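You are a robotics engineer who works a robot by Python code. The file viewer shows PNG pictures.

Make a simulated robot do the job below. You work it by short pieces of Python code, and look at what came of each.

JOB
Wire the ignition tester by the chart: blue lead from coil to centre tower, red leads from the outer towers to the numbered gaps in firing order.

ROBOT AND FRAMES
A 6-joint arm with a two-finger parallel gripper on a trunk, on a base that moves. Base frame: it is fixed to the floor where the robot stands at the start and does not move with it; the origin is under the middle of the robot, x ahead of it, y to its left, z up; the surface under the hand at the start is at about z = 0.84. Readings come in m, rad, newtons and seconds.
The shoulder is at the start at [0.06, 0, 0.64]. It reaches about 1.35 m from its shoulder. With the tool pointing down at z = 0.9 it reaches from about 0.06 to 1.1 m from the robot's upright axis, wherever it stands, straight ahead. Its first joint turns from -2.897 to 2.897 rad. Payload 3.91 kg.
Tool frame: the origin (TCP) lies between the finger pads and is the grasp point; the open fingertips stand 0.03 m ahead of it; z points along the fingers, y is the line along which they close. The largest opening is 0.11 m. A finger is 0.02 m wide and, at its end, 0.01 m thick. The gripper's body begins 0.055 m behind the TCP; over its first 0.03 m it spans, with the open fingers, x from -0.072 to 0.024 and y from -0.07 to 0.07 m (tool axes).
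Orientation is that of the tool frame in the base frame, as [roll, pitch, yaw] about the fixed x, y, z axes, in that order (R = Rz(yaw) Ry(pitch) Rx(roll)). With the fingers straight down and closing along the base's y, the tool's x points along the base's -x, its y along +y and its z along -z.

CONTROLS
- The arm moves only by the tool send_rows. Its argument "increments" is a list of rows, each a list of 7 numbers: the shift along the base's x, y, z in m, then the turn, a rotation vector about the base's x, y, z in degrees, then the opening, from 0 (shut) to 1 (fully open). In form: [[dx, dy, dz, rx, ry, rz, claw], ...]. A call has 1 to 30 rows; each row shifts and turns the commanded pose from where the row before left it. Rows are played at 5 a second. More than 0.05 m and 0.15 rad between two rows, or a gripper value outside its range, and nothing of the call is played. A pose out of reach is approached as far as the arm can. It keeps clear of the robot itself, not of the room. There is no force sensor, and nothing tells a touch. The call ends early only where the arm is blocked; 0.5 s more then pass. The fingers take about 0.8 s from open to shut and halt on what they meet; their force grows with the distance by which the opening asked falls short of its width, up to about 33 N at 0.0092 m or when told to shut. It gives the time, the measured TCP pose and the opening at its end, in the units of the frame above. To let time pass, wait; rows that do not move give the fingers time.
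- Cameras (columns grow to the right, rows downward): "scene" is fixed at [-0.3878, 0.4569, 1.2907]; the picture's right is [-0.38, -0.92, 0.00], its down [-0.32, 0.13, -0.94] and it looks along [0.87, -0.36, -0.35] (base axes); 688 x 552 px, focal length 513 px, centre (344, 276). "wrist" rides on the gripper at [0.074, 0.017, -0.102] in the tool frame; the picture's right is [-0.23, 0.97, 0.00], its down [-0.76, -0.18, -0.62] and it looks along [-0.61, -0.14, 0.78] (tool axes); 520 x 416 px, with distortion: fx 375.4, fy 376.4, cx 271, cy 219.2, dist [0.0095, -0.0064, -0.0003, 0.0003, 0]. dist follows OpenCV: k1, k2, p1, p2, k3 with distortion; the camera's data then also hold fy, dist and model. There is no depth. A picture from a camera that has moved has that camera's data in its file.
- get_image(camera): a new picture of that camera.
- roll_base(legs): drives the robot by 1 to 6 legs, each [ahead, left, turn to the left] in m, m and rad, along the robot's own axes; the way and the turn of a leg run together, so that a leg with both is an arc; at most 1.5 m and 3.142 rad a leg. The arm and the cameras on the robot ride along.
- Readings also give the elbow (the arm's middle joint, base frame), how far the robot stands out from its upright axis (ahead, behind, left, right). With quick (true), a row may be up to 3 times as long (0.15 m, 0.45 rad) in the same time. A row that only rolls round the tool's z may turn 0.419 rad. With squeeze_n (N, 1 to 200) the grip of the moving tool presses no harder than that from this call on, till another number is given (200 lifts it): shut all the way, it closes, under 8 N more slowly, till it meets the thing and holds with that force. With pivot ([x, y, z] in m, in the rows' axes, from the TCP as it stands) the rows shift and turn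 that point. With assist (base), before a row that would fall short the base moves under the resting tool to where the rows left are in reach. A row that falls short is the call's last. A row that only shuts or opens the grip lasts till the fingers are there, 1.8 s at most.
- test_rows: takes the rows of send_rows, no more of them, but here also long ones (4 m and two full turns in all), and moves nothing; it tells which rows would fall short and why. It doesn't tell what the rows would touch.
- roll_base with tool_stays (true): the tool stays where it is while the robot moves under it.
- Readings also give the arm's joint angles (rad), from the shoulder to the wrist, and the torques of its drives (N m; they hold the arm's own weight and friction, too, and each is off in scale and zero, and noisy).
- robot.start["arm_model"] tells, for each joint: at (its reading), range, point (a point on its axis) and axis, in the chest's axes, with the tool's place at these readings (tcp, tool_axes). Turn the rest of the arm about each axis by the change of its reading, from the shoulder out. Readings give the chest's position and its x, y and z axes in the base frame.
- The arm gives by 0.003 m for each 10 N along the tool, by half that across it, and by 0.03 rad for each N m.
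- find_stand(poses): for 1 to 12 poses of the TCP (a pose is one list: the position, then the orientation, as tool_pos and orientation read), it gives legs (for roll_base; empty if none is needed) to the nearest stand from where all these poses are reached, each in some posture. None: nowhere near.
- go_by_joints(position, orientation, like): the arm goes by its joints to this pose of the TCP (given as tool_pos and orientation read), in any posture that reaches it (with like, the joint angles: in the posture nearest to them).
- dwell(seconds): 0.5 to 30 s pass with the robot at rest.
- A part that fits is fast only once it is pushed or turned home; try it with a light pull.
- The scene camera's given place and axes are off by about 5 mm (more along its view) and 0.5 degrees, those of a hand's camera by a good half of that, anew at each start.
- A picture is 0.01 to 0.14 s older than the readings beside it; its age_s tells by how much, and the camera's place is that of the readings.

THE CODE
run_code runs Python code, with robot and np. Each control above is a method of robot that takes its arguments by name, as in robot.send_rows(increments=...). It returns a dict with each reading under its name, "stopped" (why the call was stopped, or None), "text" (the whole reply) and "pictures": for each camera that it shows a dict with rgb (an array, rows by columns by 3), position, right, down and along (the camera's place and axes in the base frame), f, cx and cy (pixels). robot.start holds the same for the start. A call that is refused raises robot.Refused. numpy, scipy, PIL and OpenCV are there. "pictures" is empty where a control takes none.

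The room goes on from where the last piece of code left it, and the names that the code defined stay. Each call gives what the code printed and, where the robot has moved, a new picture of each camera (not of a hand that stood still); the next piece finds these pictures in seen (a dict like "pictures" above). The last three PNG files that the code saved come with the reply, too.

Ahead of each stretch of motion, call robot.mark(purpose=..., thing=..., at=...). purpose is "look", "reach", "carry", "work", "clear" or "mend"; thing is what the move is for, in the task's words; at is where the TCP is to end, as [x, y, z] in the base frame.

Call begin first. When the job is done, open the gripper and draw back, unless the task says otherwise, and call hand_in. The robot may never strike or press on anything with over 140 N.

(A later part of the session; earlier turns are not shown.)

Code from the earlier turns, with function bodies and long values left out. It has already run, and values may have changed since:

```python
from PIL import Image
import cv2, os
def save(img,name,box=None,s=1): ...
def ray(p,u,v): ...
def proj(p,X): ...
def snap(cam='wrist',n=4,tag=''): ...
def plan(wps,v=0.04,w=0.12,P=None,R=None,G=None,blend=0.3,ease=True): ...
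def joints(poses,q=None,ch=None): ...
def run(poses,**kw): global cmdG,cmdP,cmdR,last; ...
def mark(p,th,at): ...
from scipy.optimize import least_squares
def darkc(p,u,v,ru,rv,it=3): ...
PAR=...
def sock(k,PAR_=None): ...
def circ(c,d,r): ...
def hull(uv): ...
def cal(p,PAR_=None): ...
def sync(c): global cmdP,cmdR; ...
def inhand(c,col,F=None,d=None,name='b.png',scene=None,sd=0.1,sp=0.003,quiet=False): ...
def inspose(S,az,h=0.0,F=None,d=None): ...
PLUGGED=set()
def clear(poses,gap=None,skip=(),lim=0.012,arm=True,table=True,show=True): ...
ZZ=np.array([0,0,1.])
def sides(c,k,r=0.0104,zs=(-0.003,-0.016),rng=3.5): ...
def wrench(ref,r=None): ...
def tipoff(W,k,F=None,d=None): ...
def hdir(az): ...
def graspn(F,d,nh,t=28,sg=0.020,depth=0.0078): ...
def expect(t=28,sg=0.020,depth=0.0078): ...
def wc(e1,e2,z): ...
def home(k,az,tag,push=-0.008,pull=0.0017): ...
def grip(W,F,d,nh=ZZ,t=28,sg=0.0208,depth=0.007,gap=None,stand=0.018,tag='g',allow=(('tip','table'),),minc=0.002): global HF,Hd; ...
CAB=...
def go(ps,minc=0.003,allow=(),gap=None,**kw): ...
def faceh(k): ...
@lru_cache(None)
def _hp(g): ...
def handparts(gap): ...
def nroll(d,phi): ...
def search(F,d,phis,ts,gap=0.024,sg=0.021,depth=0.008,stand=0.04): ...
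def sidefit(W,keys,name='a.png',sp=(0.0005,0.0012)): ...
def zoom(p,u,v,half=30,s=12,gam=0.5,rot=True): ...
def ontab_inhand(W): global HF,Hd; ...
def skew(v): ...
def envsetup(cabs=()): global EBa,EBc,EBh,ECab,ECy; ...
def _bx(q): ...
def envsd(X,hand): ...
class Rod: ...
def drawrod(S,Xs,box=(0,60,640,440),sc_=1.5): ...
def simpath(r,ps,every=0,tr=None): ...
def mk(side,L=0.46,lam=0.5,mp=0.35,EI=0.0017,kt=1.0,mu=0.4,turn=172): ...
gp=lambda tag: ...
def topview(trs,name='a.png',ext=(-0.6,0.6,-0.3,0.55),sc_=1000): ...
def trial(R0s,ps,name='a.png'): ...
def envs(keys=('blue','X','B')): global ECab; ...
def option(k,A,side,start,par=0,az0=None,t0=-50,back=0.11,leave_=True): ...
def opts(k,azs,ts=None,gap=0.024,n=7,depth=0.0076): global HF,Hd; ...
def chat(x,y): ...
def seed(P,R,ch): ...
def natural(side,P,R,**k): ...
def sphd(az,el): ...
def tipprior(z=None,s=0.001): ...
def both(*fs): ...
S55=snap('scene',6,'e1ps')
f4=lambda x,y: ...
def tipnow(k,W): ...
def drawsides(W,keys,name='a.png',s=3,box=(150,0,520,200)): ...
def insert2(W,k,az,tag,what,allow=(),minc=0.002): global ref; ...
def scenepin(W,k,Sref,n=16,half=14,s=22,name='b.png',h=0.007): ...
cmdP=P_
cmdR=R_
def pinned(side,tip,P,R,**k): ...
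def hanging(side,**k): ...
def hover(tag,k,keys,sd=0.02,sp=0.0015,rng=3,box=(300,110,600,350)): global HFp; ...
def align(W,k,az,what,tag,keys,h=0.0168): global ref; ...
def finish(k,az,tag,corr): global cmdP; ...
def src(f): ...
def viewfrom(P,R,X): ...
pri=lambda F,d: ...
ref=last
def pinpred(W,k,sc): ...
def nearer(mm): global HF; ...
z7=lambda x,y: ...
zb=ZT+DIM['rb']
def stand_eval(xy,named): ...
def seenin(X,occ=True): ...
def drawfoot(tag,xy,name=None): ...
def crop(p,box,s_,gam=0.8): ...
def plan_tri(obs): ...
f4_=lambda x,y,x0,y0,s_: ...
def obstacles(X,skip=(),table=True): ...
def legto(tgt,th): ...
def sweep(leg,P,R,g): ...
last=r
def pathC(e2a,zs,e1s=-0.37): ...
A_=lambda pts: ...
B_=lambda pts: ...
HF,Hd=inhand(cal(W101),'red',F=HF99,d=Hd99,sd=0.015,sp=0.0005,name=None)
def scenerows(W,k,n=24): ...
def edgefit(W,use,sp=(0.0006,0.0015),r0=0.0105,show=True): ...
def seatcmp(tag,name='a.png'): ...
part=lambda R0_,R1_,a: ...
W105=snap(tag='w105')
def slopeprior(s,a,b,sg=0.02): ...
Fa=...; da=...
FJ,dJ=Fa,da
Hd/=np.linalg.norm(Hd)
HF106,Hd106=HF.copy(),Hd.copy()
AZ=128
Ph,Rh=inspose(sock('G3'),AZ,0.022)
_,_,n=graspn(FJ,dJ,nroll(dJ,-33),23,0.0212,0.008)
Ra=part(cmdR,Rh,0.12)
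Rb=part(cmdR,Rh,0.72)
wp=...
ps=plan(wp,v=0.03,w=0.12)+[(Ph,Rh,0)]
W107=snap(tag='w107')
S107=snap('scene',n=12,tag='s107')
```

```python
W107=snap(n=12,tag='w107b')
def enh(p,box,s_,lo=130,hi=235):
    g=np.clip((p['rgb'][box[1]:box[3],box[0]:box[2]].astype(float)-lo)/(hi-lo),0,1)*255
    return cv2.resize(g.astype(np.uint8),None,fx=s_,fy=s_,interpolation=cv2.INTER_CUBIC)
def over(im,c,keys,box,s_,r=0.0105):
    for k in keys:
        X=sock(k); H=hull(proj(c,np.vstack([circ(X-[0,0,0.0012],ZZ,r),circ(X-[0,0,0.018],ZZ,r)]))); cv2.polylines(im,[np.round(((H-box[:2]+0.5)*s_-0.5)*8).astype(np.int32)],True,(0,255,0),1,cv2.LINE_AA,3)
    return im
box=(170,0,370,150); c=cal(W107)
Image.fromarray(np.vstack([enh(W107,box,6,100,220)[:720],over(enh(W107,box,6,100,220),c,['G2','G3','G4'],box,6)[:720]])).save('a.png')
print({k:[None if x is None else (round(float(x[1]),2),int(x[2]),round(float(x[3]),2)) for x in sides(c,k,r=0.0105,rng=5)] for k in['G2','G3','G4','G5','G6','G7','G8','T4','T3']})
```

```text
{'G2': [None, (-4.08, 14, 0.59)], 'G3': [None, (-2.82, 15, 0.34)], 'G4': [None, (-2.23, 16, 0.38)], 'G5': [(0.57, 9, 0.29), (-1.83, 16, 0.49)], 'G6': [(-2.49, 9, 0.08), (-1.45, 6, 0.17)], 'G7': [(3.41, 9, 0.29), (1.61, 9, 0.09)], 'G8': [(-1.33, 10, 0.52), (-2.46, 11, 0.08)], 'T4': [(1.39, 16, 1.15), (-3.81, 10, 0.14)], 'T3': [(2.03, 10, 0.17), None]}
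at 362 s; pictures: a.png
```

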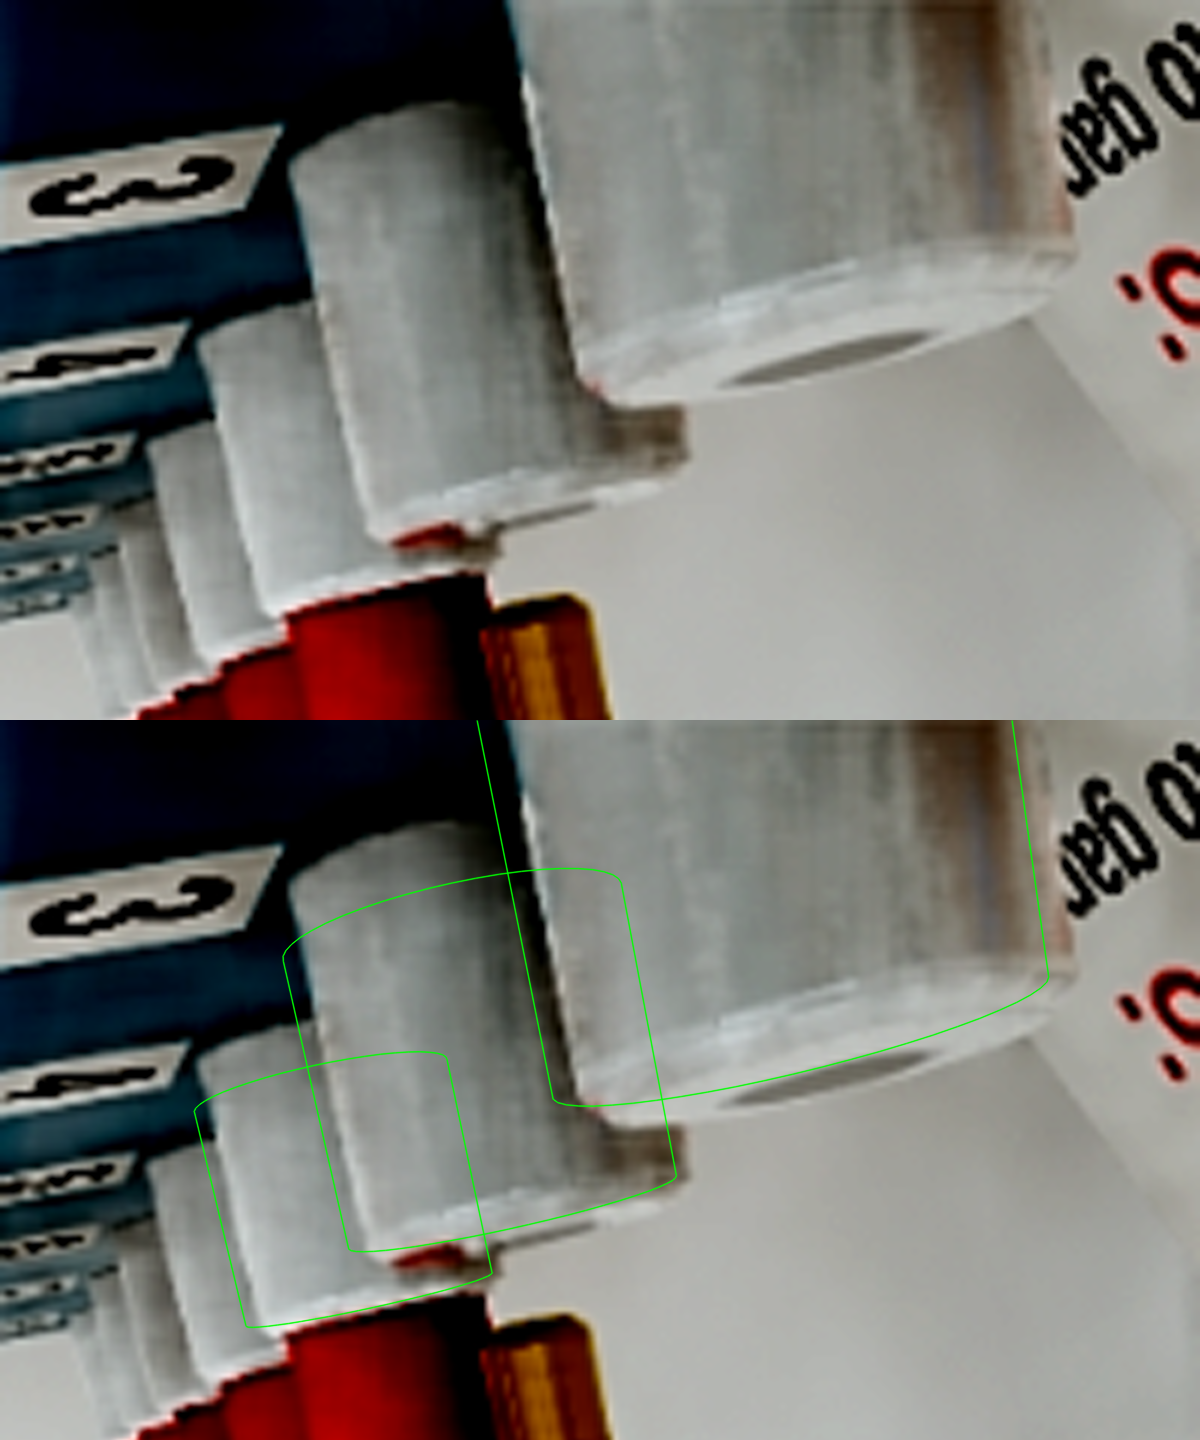

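```python
def edgefit(W,use,pts=(),man=(),sp=(0.0007,0.0018),r0=0.0105,show=True,rng=5):
    key='c_'+W['tag']; PAR[key]=np.zeros(6)
    for it in range(2):
        c=cal(W); obs=[(k,'m',np.array([u,v]),1,0.1) for k,u,v in man]
        for k,i in use:
            x=sides(c,k,r=r0,rng=rng if it==0 else 2.0)[i]
            if x is not None: obs.append((k,i,x[0],x[2],x[3]))
        def res(x,pr=False):
            cc=cal(W,{**PAR,key:x[:6]}); r=[]
            for k,i,e,n,g in obs:
                o,d=ray(cc,*e); dn=d[:2]/np.linalg.norm(d[:2]); v=sock(k)[:2]-o[:2]; lat=abs(dn[0]*v[1]-dn[1]*v[0]); L=np.linalg.norm(v)
                sg=np.hypot(0.12/375*L*(1 if g>0.3 else 2.5),0.00005); r.append((lat-x[6])/sg)
                if pr: print('%s/%s %.2f g%.1f;'%(k,i,(lat-x[6])*1000,g),end=' ')
            for k,u,v,sg in pts:
                e=proj(cc,sock(k))[0]-[u,v]; r+=list(e/sg)
                if pr: print(k,e.round(1),end=' ')
            return np.r_[r,x[:6]/np.r_[[sp[0]]*3,[sp[1]]*3],(x[6]-r0)/0.00005]
        sol=least_squares(res,np.r_[PAR[key],r0],x_scale=0.001,loss='soft_l1',f_scale=1.5); PAR[key]=sol.x[:6]
    if show: res(sol.x,True); print('\n',(sol.x*1000).round(2),'+-',(np.sqrt(np.diag(np.linalg.pinv(sol.jac.T@sol.jac)))*1000).round(2)[:3])
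useG=[('G2',1),('G3',1),('G4',1),('G5',1),('T4',0)]
edgefit(W107,useG,pts=[('G2',307.6,59.3,0.4),('G3',260.2,85.8,1.0)],man=[('G3',284.2,73.7),('G2',348.2,35.4)])
HF,Hd=inhand(cal(W107),'red',F=HF106,d=Hd106,sd=0.03,sp=0.0015,name='a.png'); tipoff(W107,'G3')
S107b=scenerows(W107,'G3'); print('hole',darkc(cal(S55),*proj(cal(S55),sock('G3'))[0],3,1.5))
```

```text
G3/m -0.21 g0.1; G2/m 0.06 g0.1; G2/1 0.00 g0.8; G3/1 -0.00 g0.4; G4/1 -0.04 g0.4; G5/1 -0.03 g0.5; T4/0 -0.04 g1.2; G2 [ 0.1 -0. ] G3 [-1.6  0.1] 
 [-1.   -0.48  0.49  0.08 -0.99 -0.53 10.45] +- [0.13 0.22 0.26]
plug F [0.4764 0.144  0.968 ] d [ 0.0157 -0.0089 -0.9998] az -29.5 el -89.0 n 113 rms 0.20 {}
in hand F [0.013  0.0001 0.0298] d [0.9145 0.0119 0.4043] angle 23.9 tip [0.0266 0.0003 0.0359]
G3 tip - hole mm [-1.1 -0.8  4.9] face z 19.8 axis [ 0.016 -0.009 -1.   ]
[[325.32, 260.61], [325.36, 263.06], [325.4, 265.01], [324.85, 268.21], [324.92, 273.07]]
     [319 320 321 322 323 324 325 326 327 328 329 330 331]
260 [ 80  91  58  18  19  19  20  18  10 134 172 168 147] [-21  -8   0   2   2   4   8  13  14]
261 [ 77  89  10  25  17  21  21  18  13 189 168  17  38] [-6 -4  1  2  2  3  7 11 14]
262 [ 38   6   4  11  12  17  20  16   4 141 173  53 194] [ 0  2  4  5  6  6  6 12 12]
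263 [145 127 140  23  71   8  12   7  52  17 180 133  11] [ 8  8 11 11 14  9 12 10 12]
264 [ 79 195  18 152 184  77  72  43 174   9 153 165  95] [10 12 21 33 38 30 19 12 13]
265 [ 98  37   2 151 164  58  71  38  31  68 160 147 137] [ 2 14 24 40 45 36 22 16 13]
266 [  2 115  85  87 179  83  45  39 167 172 146 142 142] [12 14 20 32 34 28 20 14 13]
267 [ 26  60 150 103 167 160 156 163 158 159 142 140 132] [13 13 16 18 20 18 14 13 14]
268 [124 124 145 123  23  12  16  12  72 143 157 140 127] [14 12 12 12 12 12 12 12 14]
269 [146  41 145 145 116 106  95 105 135 129 166 124 126] [12 11 11 10 10 10 10 12 12]
270 [133 133 181 189 194 194 188 188 199 205 166 126  91] [10 10  8  8  8  8  8 10 11]
271 [125 123 139 144 153 170 170 151 138 130 129 124 103] [ 8  8  7  7  8  8  8  8 10]
272 [125 119 143 149 153 151 148 146 141 141 126  96 108] [8 7 7 7 7 8 8 9 9]
hole (np.float64(324.68189581924514), np.float64(268.0431392802579))
at 365 s; pictures: a.png, b.png
```

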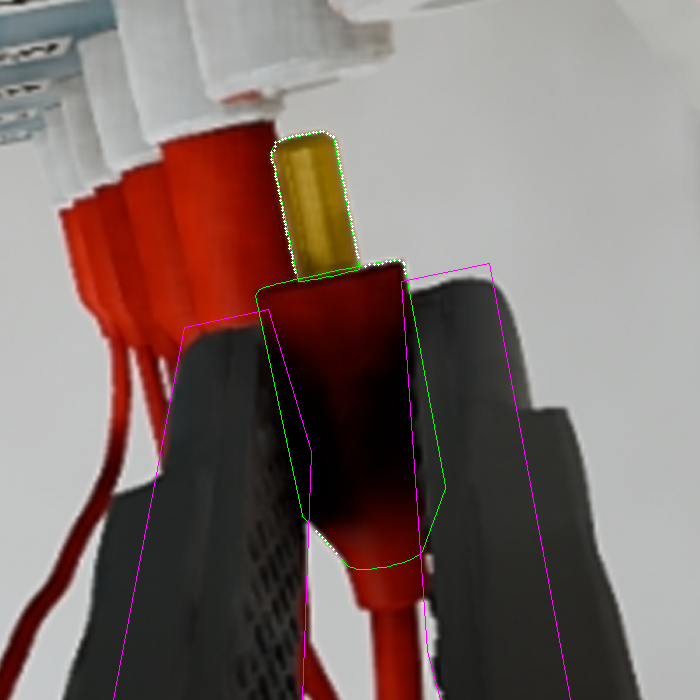

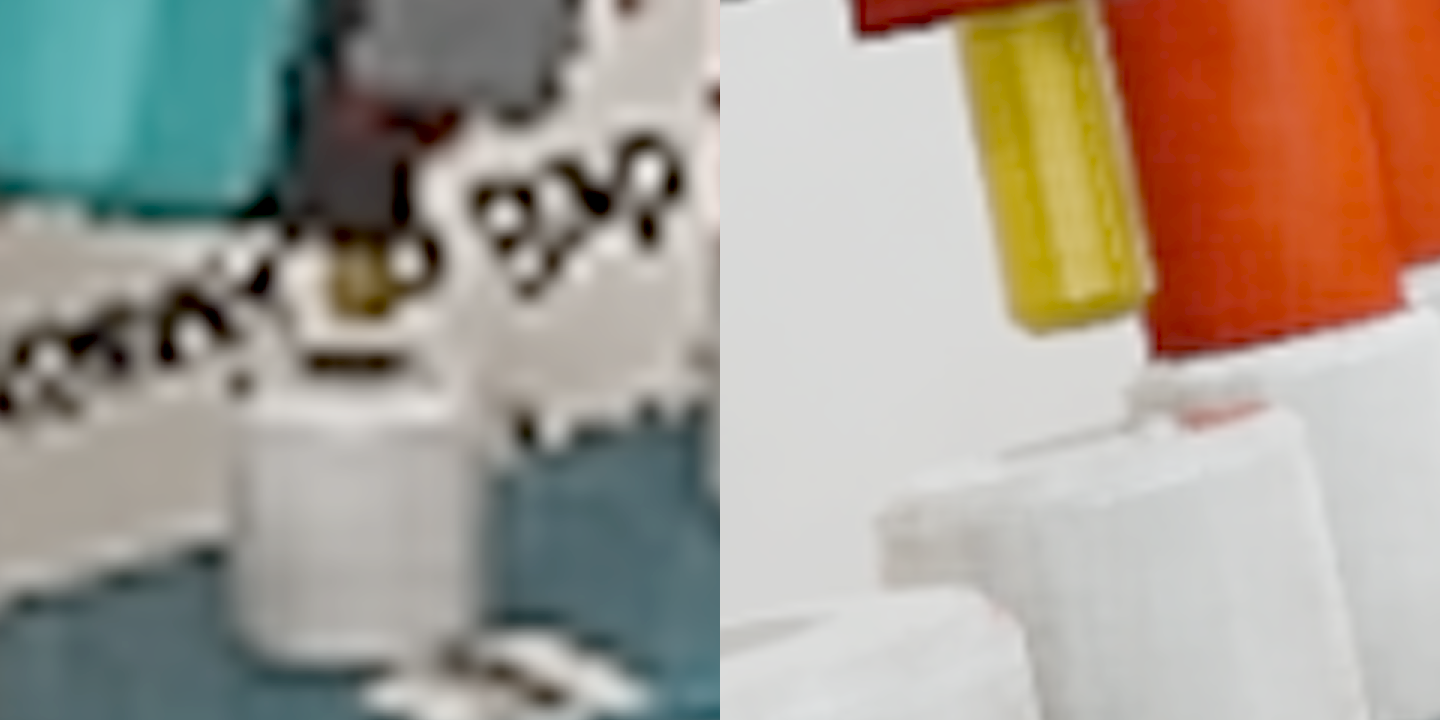

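```python
nearer(0.4); tipoff(W107,'G3')
def align2(W,k,az,what,tag,h=0.0172):
    global ref
    sync(cal(W)); mark('work',what,inspose(sock(k),az,0)[0])
    P1,R=inspose(sock(k),az,h); go(plan([(P1,R,0)],v=0.003,w=0.02,ease=False)+[(P1,R,0)],allow=[('tip',k)],minc=0.0015); ref=last
    return snap(n=8,tag=tag)
W108=align2(W107,'G3',AZ,'red lead into gap 3','w108')
edgefit(W108,useG); tipoff(W108,'G3')
S108=scenerows(W108,'G3',n=12)
Image.fromarray(over(enh(W108,box,6,100,220),cal(W108),['G2','G3','G4'],box,6)).save('a.png')
```

```text
G3 tip - hole mm [-1.3 -0.5  5. ] face z 19.8 axis [ 0.016 -0.009 -1.   ]
sync [-0.1 -2.2 -1.5] [ 0.13  0.1  -0.02]
close: 
t 365.1 stopped None pos [0.4637 0.1635 0.9894] err mm [-0.9  1.7  0.1] rot err deg [-0.1   0.07  0.02] gap 0.0153 q [-12.   5. 106. -79.  29.  90.]
G2/1 0.02 g0.8; G3/1 -0.02 g0.4; G4/1 -0.03 g0.4; G5/1 0.00 g0.6; T4/0 -0.03 g1.2; 
 [-0.6  -0.01  0.52 -0.16 -0.51 -0.25 10.48] +- [0.19 0.68 0.42]
G3 tip - hole mm [-0.6 -0.2  2.7] face z 17.6 axis [-0.001 -0.002 -1.   ]
[[324.96, 261.63], [325.0, 264.09], [325.03, 266.05], [324.85, 268.21], [324.92, 273.07]]
     [319 320 321 322 323 324 325 326 327 328 329 330 331]
261 [ 88  76  13  24  25  25  26  24  11 139 187  24  42] [-9  0  1  2  3  4  8 12 13]
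262 [ 51  14  19  23  23  24  26  16  16 139 178  53 198] [-2  2  4  4  4  5  8 12 14]
263 [ 29  13   4  19  17  18  20  20 187  19 180 134  11] [ 4  6  8 10 10  9 10 11 12]
264 [115 195  24 147 130  40  21  18 173   7 155 166  99] [ 8 12 20 28 26 20 14  8 13]
265 [101  39   5 180 106  80  81  41  54  38 162 149 143] [ 7 16 30 46 47 33 18 13 13]
266 [  2 116  89 107 102  69  79  32 170 167 149 144 146] [12 18 33 50 54 37 20 13 13]
267 [ 30  66 141  92 104  70  69  31 158 157 143 143 137] [14 18 28 40 42 30 18 14 13]
268 [131  82 120 124  20  14  14   2  88 161 155 143 135] [14 14 18 18 18  4 14 13 12]
269 [156  31  95  98  99  61  61 119 150 142 163 119 142] [12 12 12 14 14 12 11 11 12]
270 [133 156 202 197 203 194 186 184 195 201 162 129 111] [10  8  8  8  9  8  8  9 10]
271 [123 141 145 147 154 172 171 152 139 133 129 127 122] [8 8 8 8 7 8 8 8 8]
272 [121 136 148 151 154 152 147 147 141 141 126  96 125] [8 7 7 7 7 8 8 8 8]
at 366 s; pictures: scene, wrist, b.png, a.png
```

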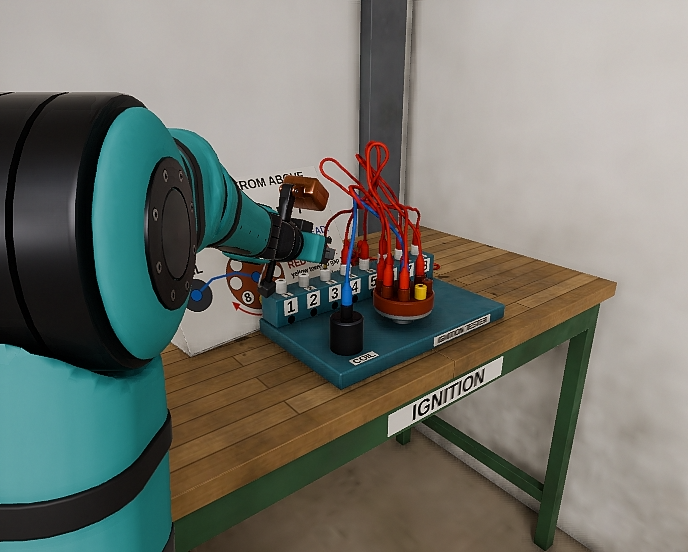

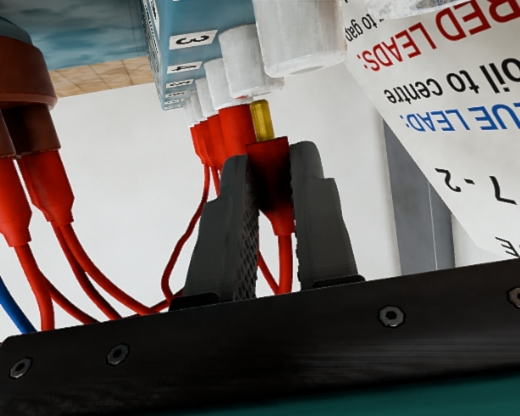

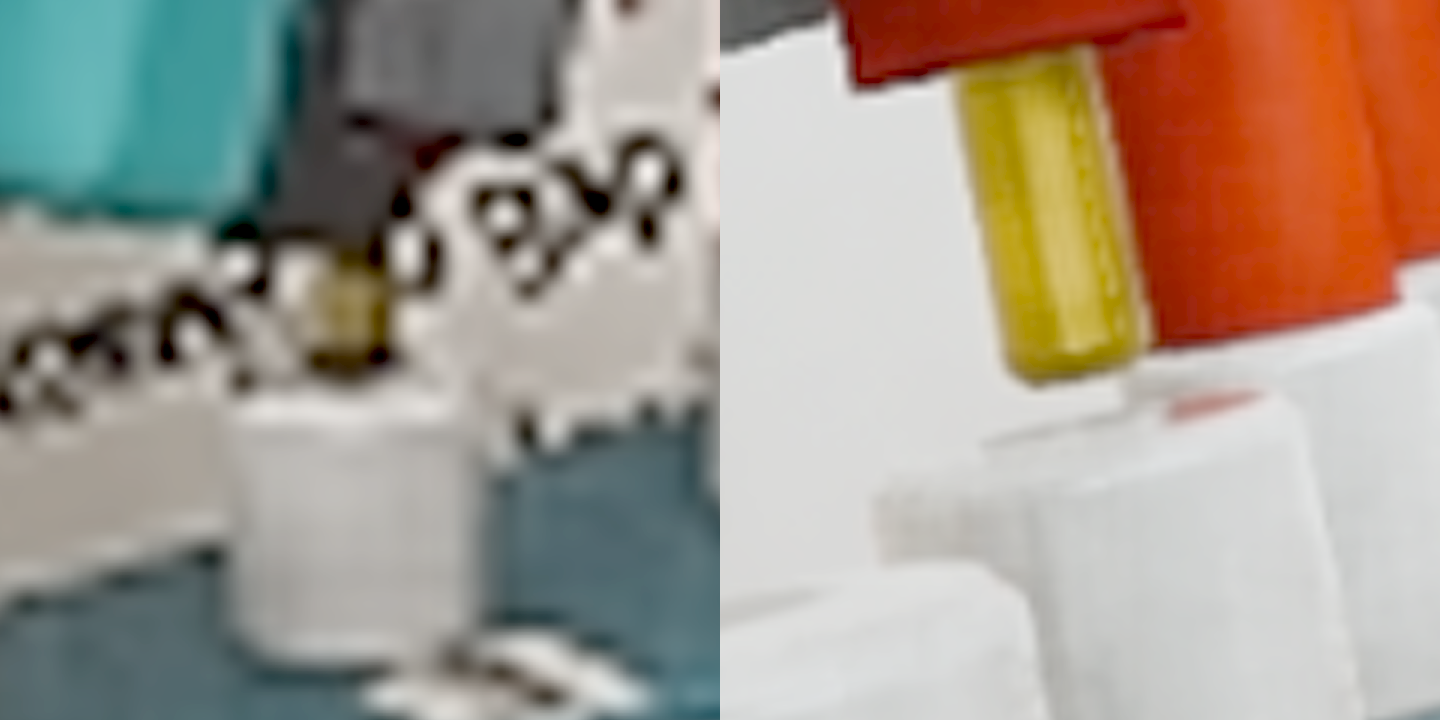

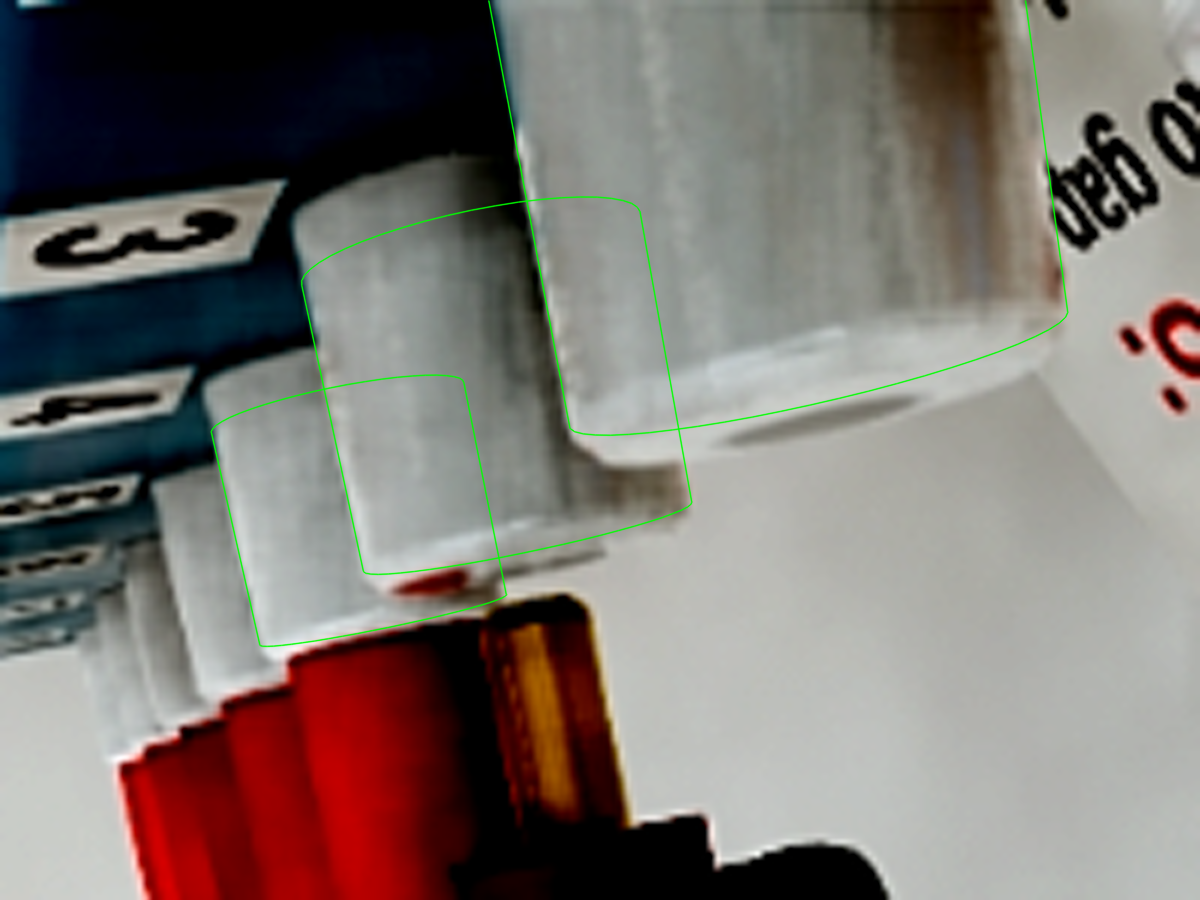

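```python
W109=finish('G3',AZ,'w109',[0.7,0.05])
seatcmp('w109')
```

```text
t 367.2 stopped None pos [0.4633 0.1629 0.9838] err mm [-2.  1.  4.] rot err deg [-0.71 -0.46 -0.1 ] gap 0.0153 q [-12.   5. 107. -82.  29.  93.]
force [ 2.3 -3.5 13. ] face mm 12.1
G3 tip - hole mm [-0.3  1.2 -2.2] face z 12.7 axis [ 0.008 -0.012 -1.   ]
NOT IN
Traceback (most recent call last):
  File "code255", line 3, in <module>
    seatcmp('w109')
    ~~~~~~~^^^^^^^^
  File "code241", line 3, in seatcmp
    Wp,Wq=gp(tag+'p'),gp(tag)
          ~~^^^^^^^^^
  File "code110", line 2, in <lambda>
    gp=lambda tag:[p for p in PICS if p['tag']==tag][0]
                  ~~~~~~~~~~~~~~~~~~~~~~~~~~~~~~~~~~^^^
IndexError: list index out of range
at 367 s; pictures: scene, wrist, a.png
```

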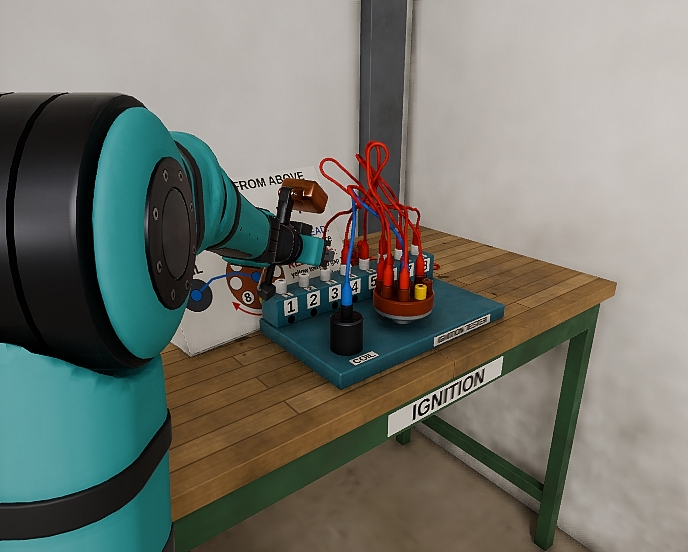

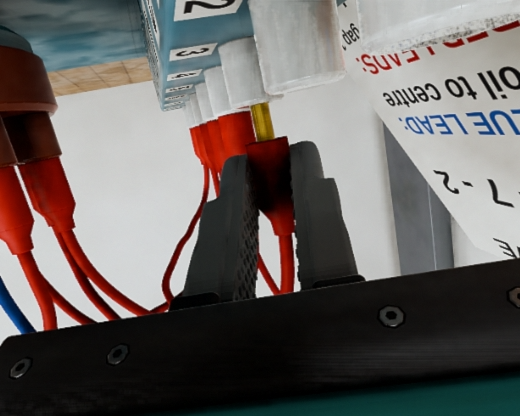

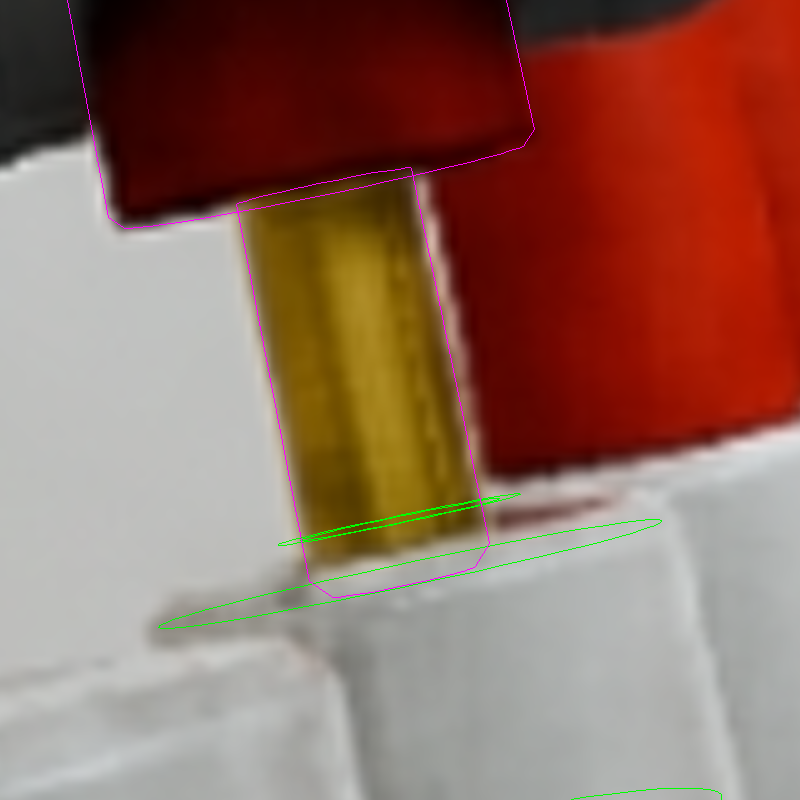

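```python
Wx=snap(n=10,tag='w109y')
edgefit(Wx,useG); tipoff(Wx,'G3')
Fx,dx=inhand(cal(Wx),'red',sd=0.03,sp=0.0005,name=None); tipoff(Wx,'G3',Fx,dx)
Sx=scenerows(Wx,'G3',n=20)
Image.fromarray(over(enh(Wx,box,6,100,220),cal(Wx),['G2','G3','G4'],box,6)).save('a.png')
print(np.array(Wx['tool_pos'])-W108['tool_pos'])
```

```text
G2/1 0.00 g0.7; G3/1 0.01 g0.4; G4/1 -0.05 g0.4; G5/1 0.00 g0.5; T4/0 -0.03 g1.3; 
 [-0.02 -0.15  0.66 -0.04  0.   -0.03 10.48] +- [0.19 0.68 0.43]
G3 tip - hole mm [ 0.   0.6 -2.2] face z 12.7 axis [ 0.008 -0.012 -1.   ]
plug F [0.4777 0.1455 0.9619] d [-0.0226  0.0011 -0.9997] az 177.2 el -88.7 n 114 rms 0.29 {}
in hand F [0.0122 0.0002 0.0291] d [ 0.9261 -0.0044  0.3774] angle 22.2 tip [0.026  0.0001 0.0347]
G3 tip - hole mm [-0.4  0.8 -1.1] face z 13.8 axis [-0.023  0.001 -1.   ]
[[324.44, 264.0], [324.5, 266.44], [324.55, 268.38], [324.85, 268.21], [324.92, 273.07]]
     [319 320 321 322 323 324 325 326 327 328 329 330 331]
263 [ 93  26  27  22  24  25  23  17 158  20 188 136   7] [-5  2  2  4  6  8 10 12 12]
264 [ 83   5  29  22  24  26  21  18 195   9 157 166  98] [-2  2  2  2  4  7 10 12 13]
265 [  3   5  18  18  23  25  18  46  45  39 163 150 141] [ 2  4  4  6  6  8 10 12 12]
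266 [ 16 113  66  14  15  20  12  58 189 165 150 144 147] [ 8 10 13 15 14 12 12 12 14]
267 [ 28  75 150 108  51  60  39  66 193 162 145 141 138] [12 16 24 28 24 16 13 12 14]
268 [116 104 118 110  45  32  35   6 113 170 168 138 130] [14 18 26 30 25  8 12 12 12]
269 [142   6 111 108 100  45  40 152 175 164 164 120 132] [12 15 19 20 17 14 12 10 12]
270 [129 112 194 187 191 177 170 153 168 178 147 129  97] [10 11 12 12 12 10  9  9 10]
271 [116 110 140 143 155 165 168 154 139 132 129 127 110] [10  9  8  8  8  8  8  9  9]
272 [112 110 142 147 153 149 147 145 138 140 126  97 113] [9 8 7 7 7 7 8 8 8]
[-0.0004 -0.0006 -0.0056]
at 367 s; pictures: b.png, a.png
```

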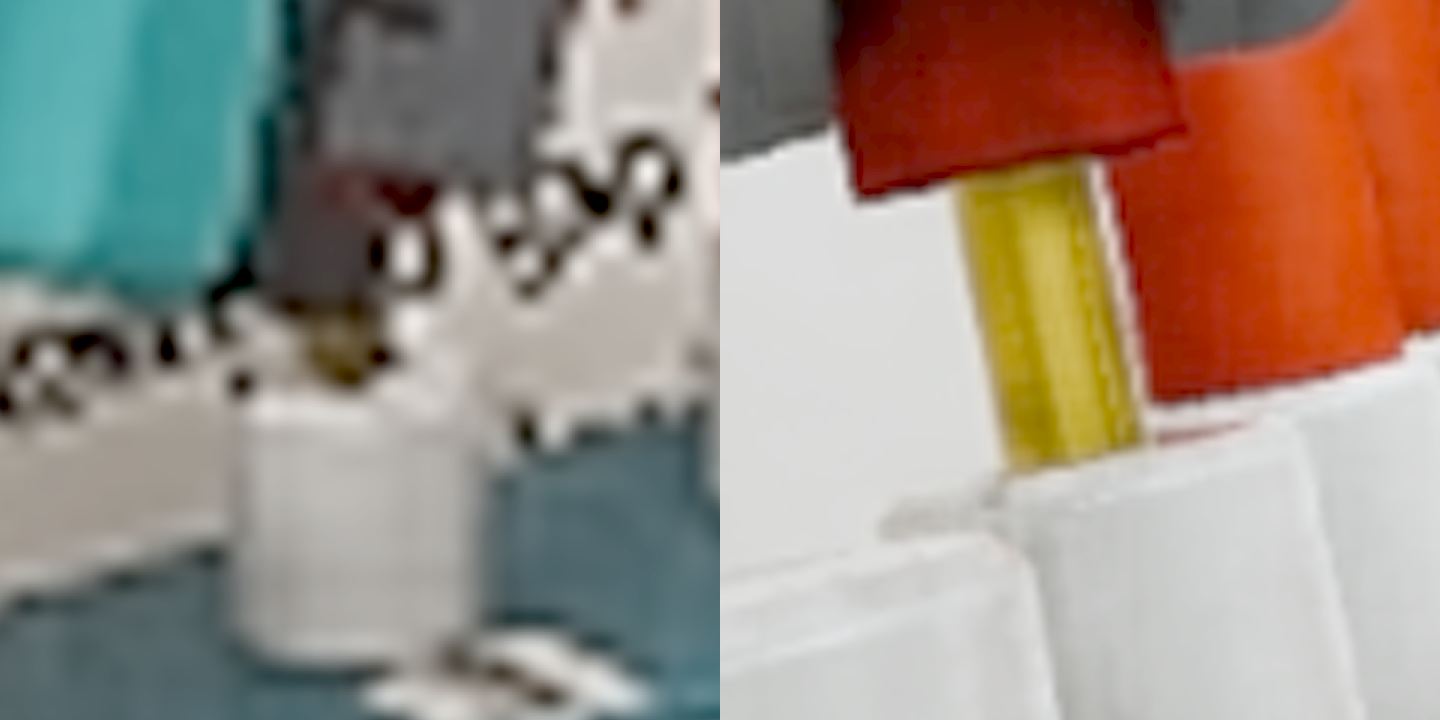

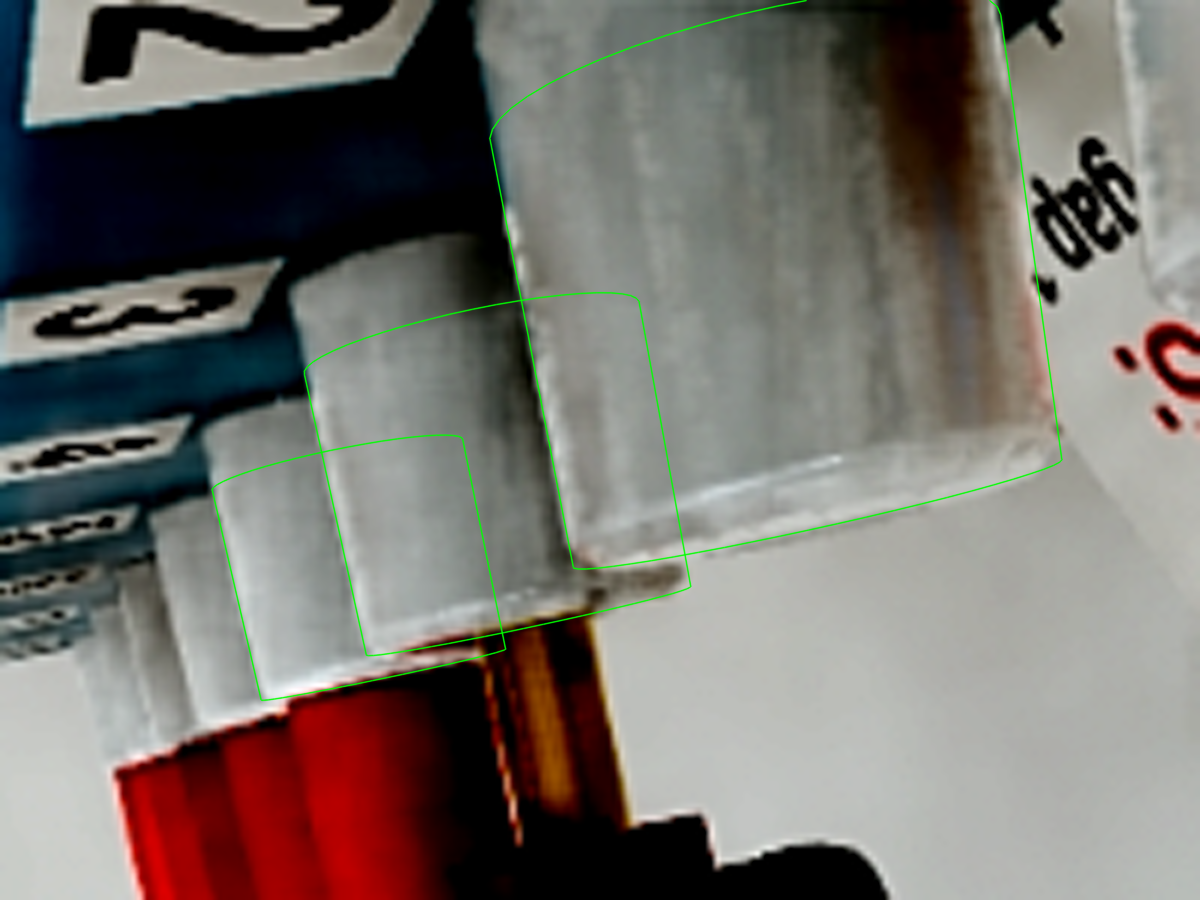

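```python
mark('mend','red lead into gap 3',inspose(sock('G3'),AZ,0)[0])
P0=cmdP.copy(); R=cmdR
run([(P0+[0.0002,-0.0007,0.0012],R,0),(P0+[0.0005,-0.0016,0.0012],R,0),(P0+[0.0005,-0.0016,0.0005],R,0)])
print('force',wrench(ref),'face',faceh('G3'))
Wx2=snap(n=6,tag='w109z'); edgefit(Wx2,useG); tipoff(Wx2,'G3')
Image.fromarray(zoom(Wx2,262,110,half=45,s=9)).save('a.png')
```

```text
t 368.3 stopped None pos [0.4648 0.1624 0.9816] err mm [-1.   2.1  1.3] rot err deg [-0.41 -0.1  -0.14] gap 0.0153 q [-12.   5. 107. -81.  29.  92.]
force [ 0.4 -2.1  3.4] face 0.00968970559834581
G2/1 -0.01 g0.8; G3/1 0.01 g0.4; G4/1 -0.03 g0.4; G5/1 0.02 g0.5; T4/0 -0.02 g1.2; 
 [-0.95  0.02  0.55  0.04  0.34  0.02 10.48] +- [0.19 0.68 0.42]
G3 tip - hole mm [ 0.3 -0.3 -5.5] face z 9.4 axis [ 0.002 -0.006 -1.   ]
at 368 s; pictures: scene, wrist, a.png
```

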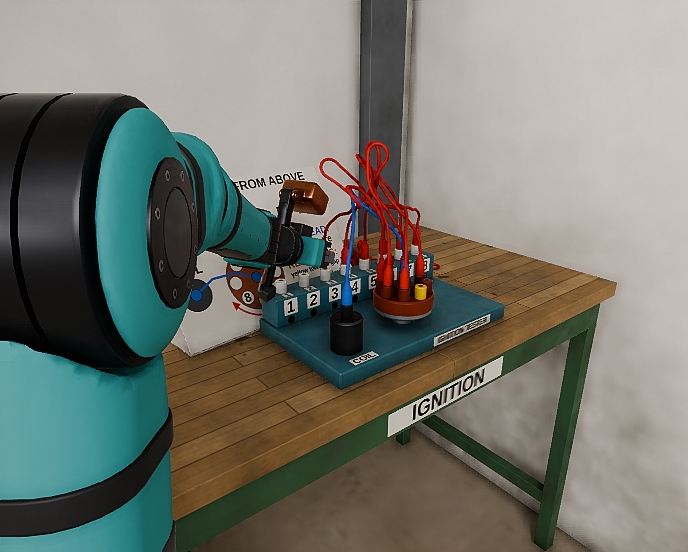

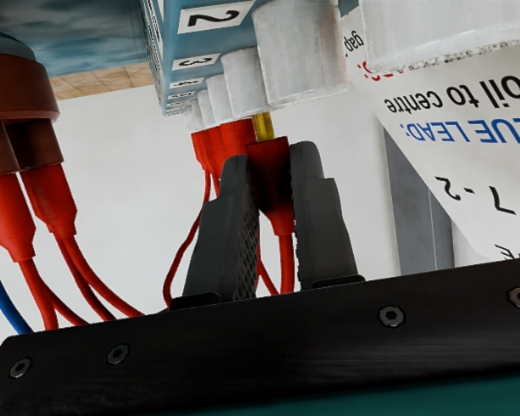

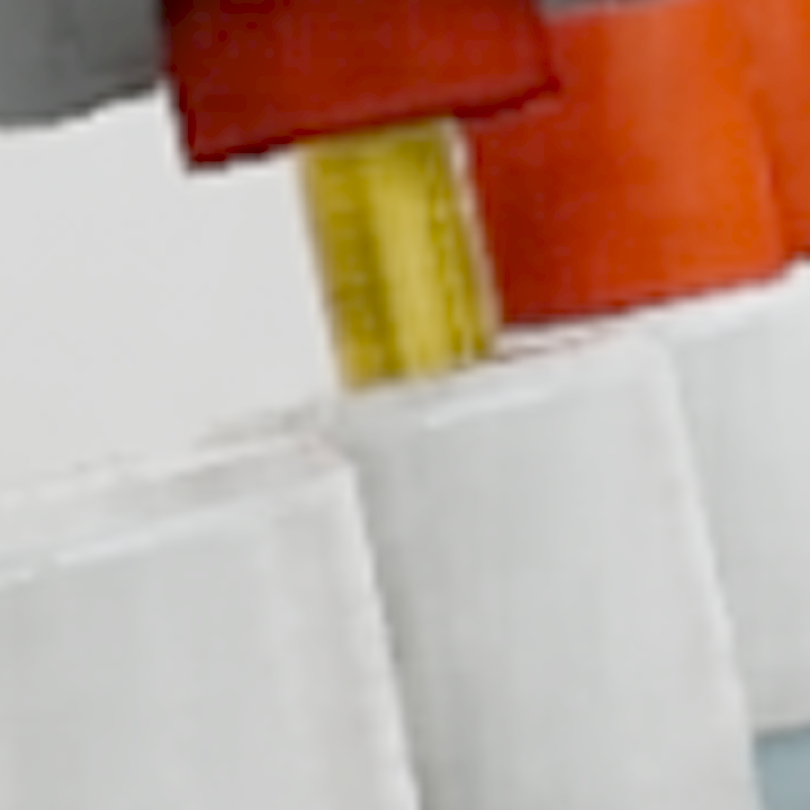

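```python
mark('work','red lead into gap 3',inspose(sock('G3'),AZ,0)[0])
cmdP=np.r_[inspose(sock('G3'),AZ,0)[0][:2],cmdP[2]]+0*cmdP if False else cmdP
W109=home('G3',AZ,'w110')
seatcmp('w110')
```

```text
t 369.9 stopped None pos [0.4646 0.1631 0.9709] err mm [0.  1.3 7.3] rot err deg [-0.96 -0.79 -0.06] gap 0.0153 q [-12.   6. 108. -85.  28.  97.]
force [ 6.8 -5.3 22.4]
G3 tip - hole mm [  0.8   0.4 -14.9] face z -0.0 axis [ 0.014 -0.016 -1.   ]
t 370.7 stopped None pos [0.4651 0.1628 0.9713] err mm [ 0.5  1.  -3. ] rot err deg [-0.19  0.09 -0.2 ] gap 0.0153 q [-12.   5. 107. -82.  28.  94.]
force [ 4.4 -6.2 -2.4]
G3 tip - hole mm [  0.8   1.  -15.4] face z -0.5 axis [-0.001 -0.004 -1.   ]
tower [-0.1376  0.8426]
fingers [0.1301 0.3065]
[[112 116 116 114 116 117 117 120 138 132  83  70  69  51  55  62  63  60  61  63]
 [113 116 115 114 116 117 117 120 138 131  79  59  47  16   7   6   5   3   2   2]
 [108 111 110 109 111 111 112 116 134 127  74  55  44  13   4   3   2   0   0   0]]
[[111 113 113 116 119 122 123 124 133 122  85  80  64  50  60  68  68  65  64  65]
 [112 113 114 116 120 122 123 125 133 120  79  68  40  10   6   7   6   5   5   6]
 [106 108 109 111 114 117 118 119 128 115  73  63  36   7   3   3   2   0   1   1]]
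at 371 s; pictures: scene, wrist, b.png, a.png
```

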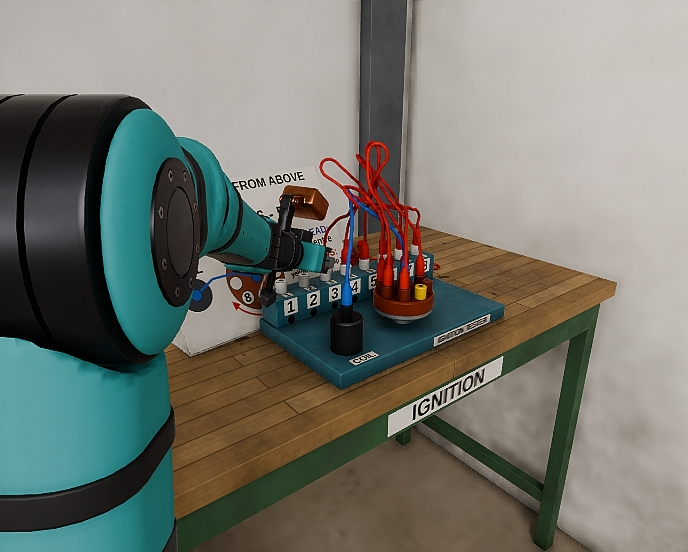

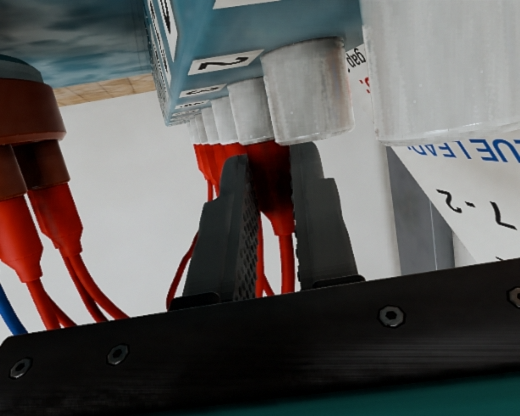

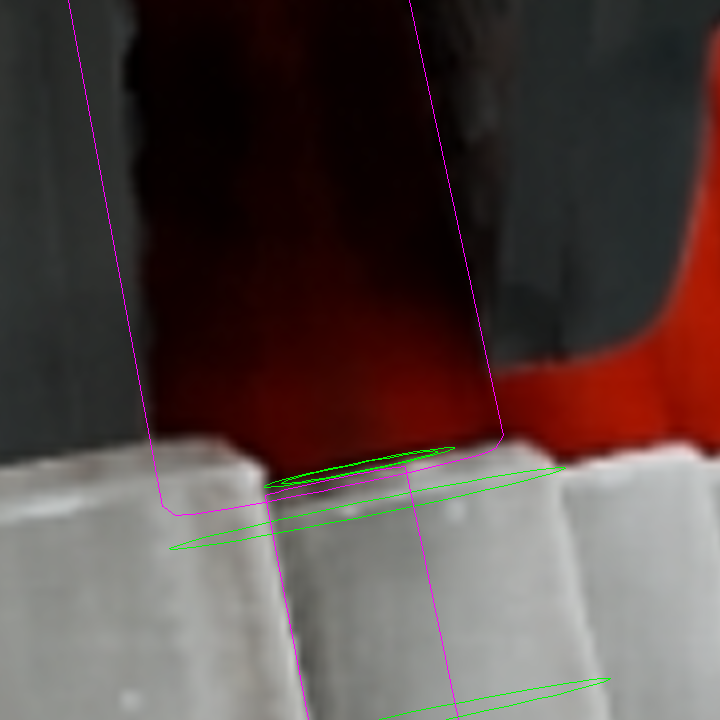

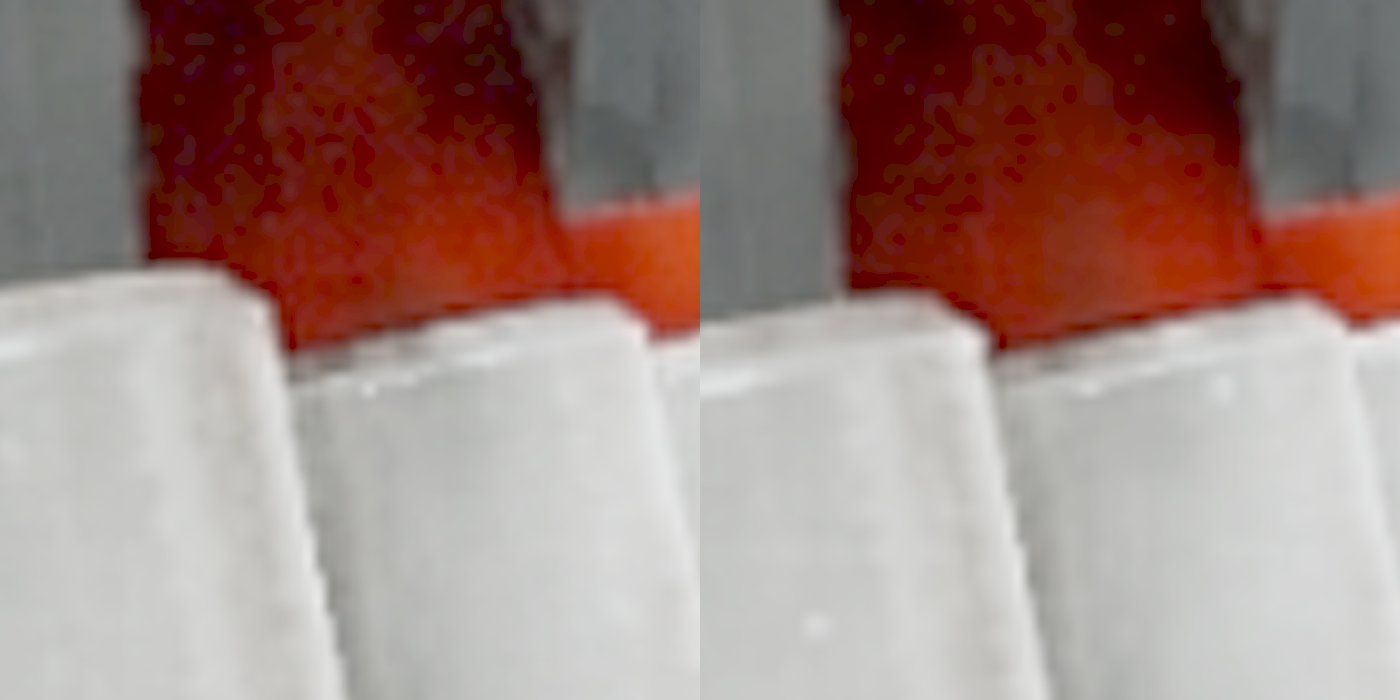

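```python
PLUGGED.add('G3')
CAB['J']=np.array([sock('T3')+[0,0,0.04],sock('T3')+[0,0,0.09],wc(-0.06,0.04,1.11),wc(-0.11,0.02,1.135),wc(-0.08,0.07,1.07),wc(-0.074,0.125,1.05),sock('G3')+[0,0,0.04]])
CAB['blue']=np.array([sock('K')+[0,0,0.04],wc(-0.146,-0.015,1.03),wc(-0.12,0.01,1.08),wc(-0.09,0.04,1.115),wc(-0.06,0.04,1.10),wc(-0.008,0.008,1.03),sock('C')+[0,0,0.04]])
F_,d_=expect(25,0.021,0.0075)
named=[('F',graspn(np.array([0.80,-0.025,zb]),sphd(70,0),ZZ,25,0.021,0.0074)[:2]),('G',graspn(np.array([0.905,-0.075,zb]),sphd(0,0),ZZ,25,0.021,0.0074)[:2]),
 ('T7',inspose(sock('T7'),225,0,F_,d_)),('T0',inspose(sock('T0'),196,0,F_,d_)),('G2',inspose(sock('G2'),140,0,F_,d_)),('G1',inspose(sock('G1'),150,0,F_,d_))]
for xy in [(-0.116,-0.25),(-0.116,-0.17),(-0.16,-0.2),(-0.14,-0.1)]: stand_eval(xy,named)
opts('G2',[128,140,150,160,170],[25]); opts('T7',[200,215,230,245],[25],gap=0.022)
```

```text
(-0.116, -0.25) [ 0.139 -0.541]
   F [-8, 24, 81, 24, 64, 110] f:~H 60 u:table 154
   G [-12, 28, 75, -6, 52, -166] f:~H 45 u:table 127
   T7 [-22, -31, 137, 64, 23, -72] f:T7 169 u:table 320
   T0 [-50, -30, 137, -70, 33, 82] f:~H 161 u:wall 253
   G2 [-58, 10, 101, -64, 88, 113] f:~blue 52 u:table 248
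   G1 [-61, 10, 101, -66, 83, 110] f:~blue 79 u:table 252
(-0.116, -0.17) [ 0.062 -0.519]
   F [-3, 23, 83, 25, 66, 104] f:~H 52 u:table 142
   G [-6, 27, 77, -4, 51, -172] f:~E 26 u:table 118
   T7 [-5, -34, 138, 69, 39, -83] f:T7 169 u:table 299
   T0 [-37, -37, 140, -56, 23, 63] f:~H 161 u:table 299
   G2 [-54, 4, 108, -65, 84, 112] f:~blue 59 u:table 245
   G1 [-58, 4, 109, -67, 79, 110] f:~blue 86 u:table 248
(-0.16, -0.2) [ 0.079 -0.569]
   F [-5, 28, 75, 24, 67, 107] f:~H 47 u:table 156
   G [-8, 32, 69, -4, 54, -170] f:~E 28 u:table 127
   T7 [-10, -28, 136, 71, 34, -85] f:T7 169 u:table 346
   T0 [-37, -30, 137, -63, 21, 70] f:~H 161 u:table 346
   G2 [-53, 9, 103, -66, 83, 111] f:~blue 60 u:table 278
   G1 [-56, 8, 103, -68, 78, 108] f:~blue 88 u:table 282
(-0.14, -0.1) [-0.012 -0.522]
   F [2, 26, 79, 25, 69, 100] f:~E 38 u:table 135
   G [-2, 29, 74, -1, 52, -178] f:~E 3 u:~H 102
   T7 [10, -30, 137, 71, 52, -92] f:T7 169 u:table 302
   T0 [-18, -38, 141, -8, 13, 8] f:~H 161 u:table 302
   G2 [-48, 0, 113, -67, 79, 111] f:~blue 68 u:table 259
   G1 [-52, 0, 114, -69, 74, 108] f:~blue 94 u:table 263
G2 25 128 [-15.   3. 110. -79.  31.  93.] finger-G1 18, tip-G1 19, finger-G2 20
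G2 25 140 [-12.   1. 112. -80.  17.  87.] finger-G1 16, tip-G1 17, finger-G2 20
G2 25 150 [ -8.   0. 113. -66.   5.  68.] finger-G1 15, tip-G1 16, finger-G2 20
G2 25 160 [ -4.   0. 113.  75.   8. -79.] body-~blue 13, finger-G1 14, body-plugK 15, tip-G1 16, tip-plugG3 20, finger-G2 20
G2 25 170 [ -1.   1. 112.  80.  21. -89.] wrist-~blue 6, body-~blue 8, wrist-plugK 10, finger-G1 15, tip-G1 17, tip-plugG3 18, finger-G2 20
T7 25 200 [  25.   14.   95.   69.   71. -104.] tip-T0 4, tip-plugT6 12, finger-T0 14, tip-plugC 15, tip-~E 18, tip-T6 18, finger-T7 20
T7 25 215 [  25.   19.   88.   65.   86. -107.] tip-T0 3, tip-plugT6 7, tip-~E 14, tip-T6 14, finger-T0 18, finger-T7 20
T7 25 230 [  25.   25.   80.   61.   99. -111.] tip-plugT6 2, tip-T0 4, tip-T6 9, tip-~E 11, finger-T7 20
T7 25 245 [  23.   30.   72.   57.  112. -116.] tip-plugT6 0, tip-T6 5, tip-T0 7, tip-~E 11, finger-plugT6 17, finger-T7 20
at 371 s; pictures: none, as the robot has not moved
```

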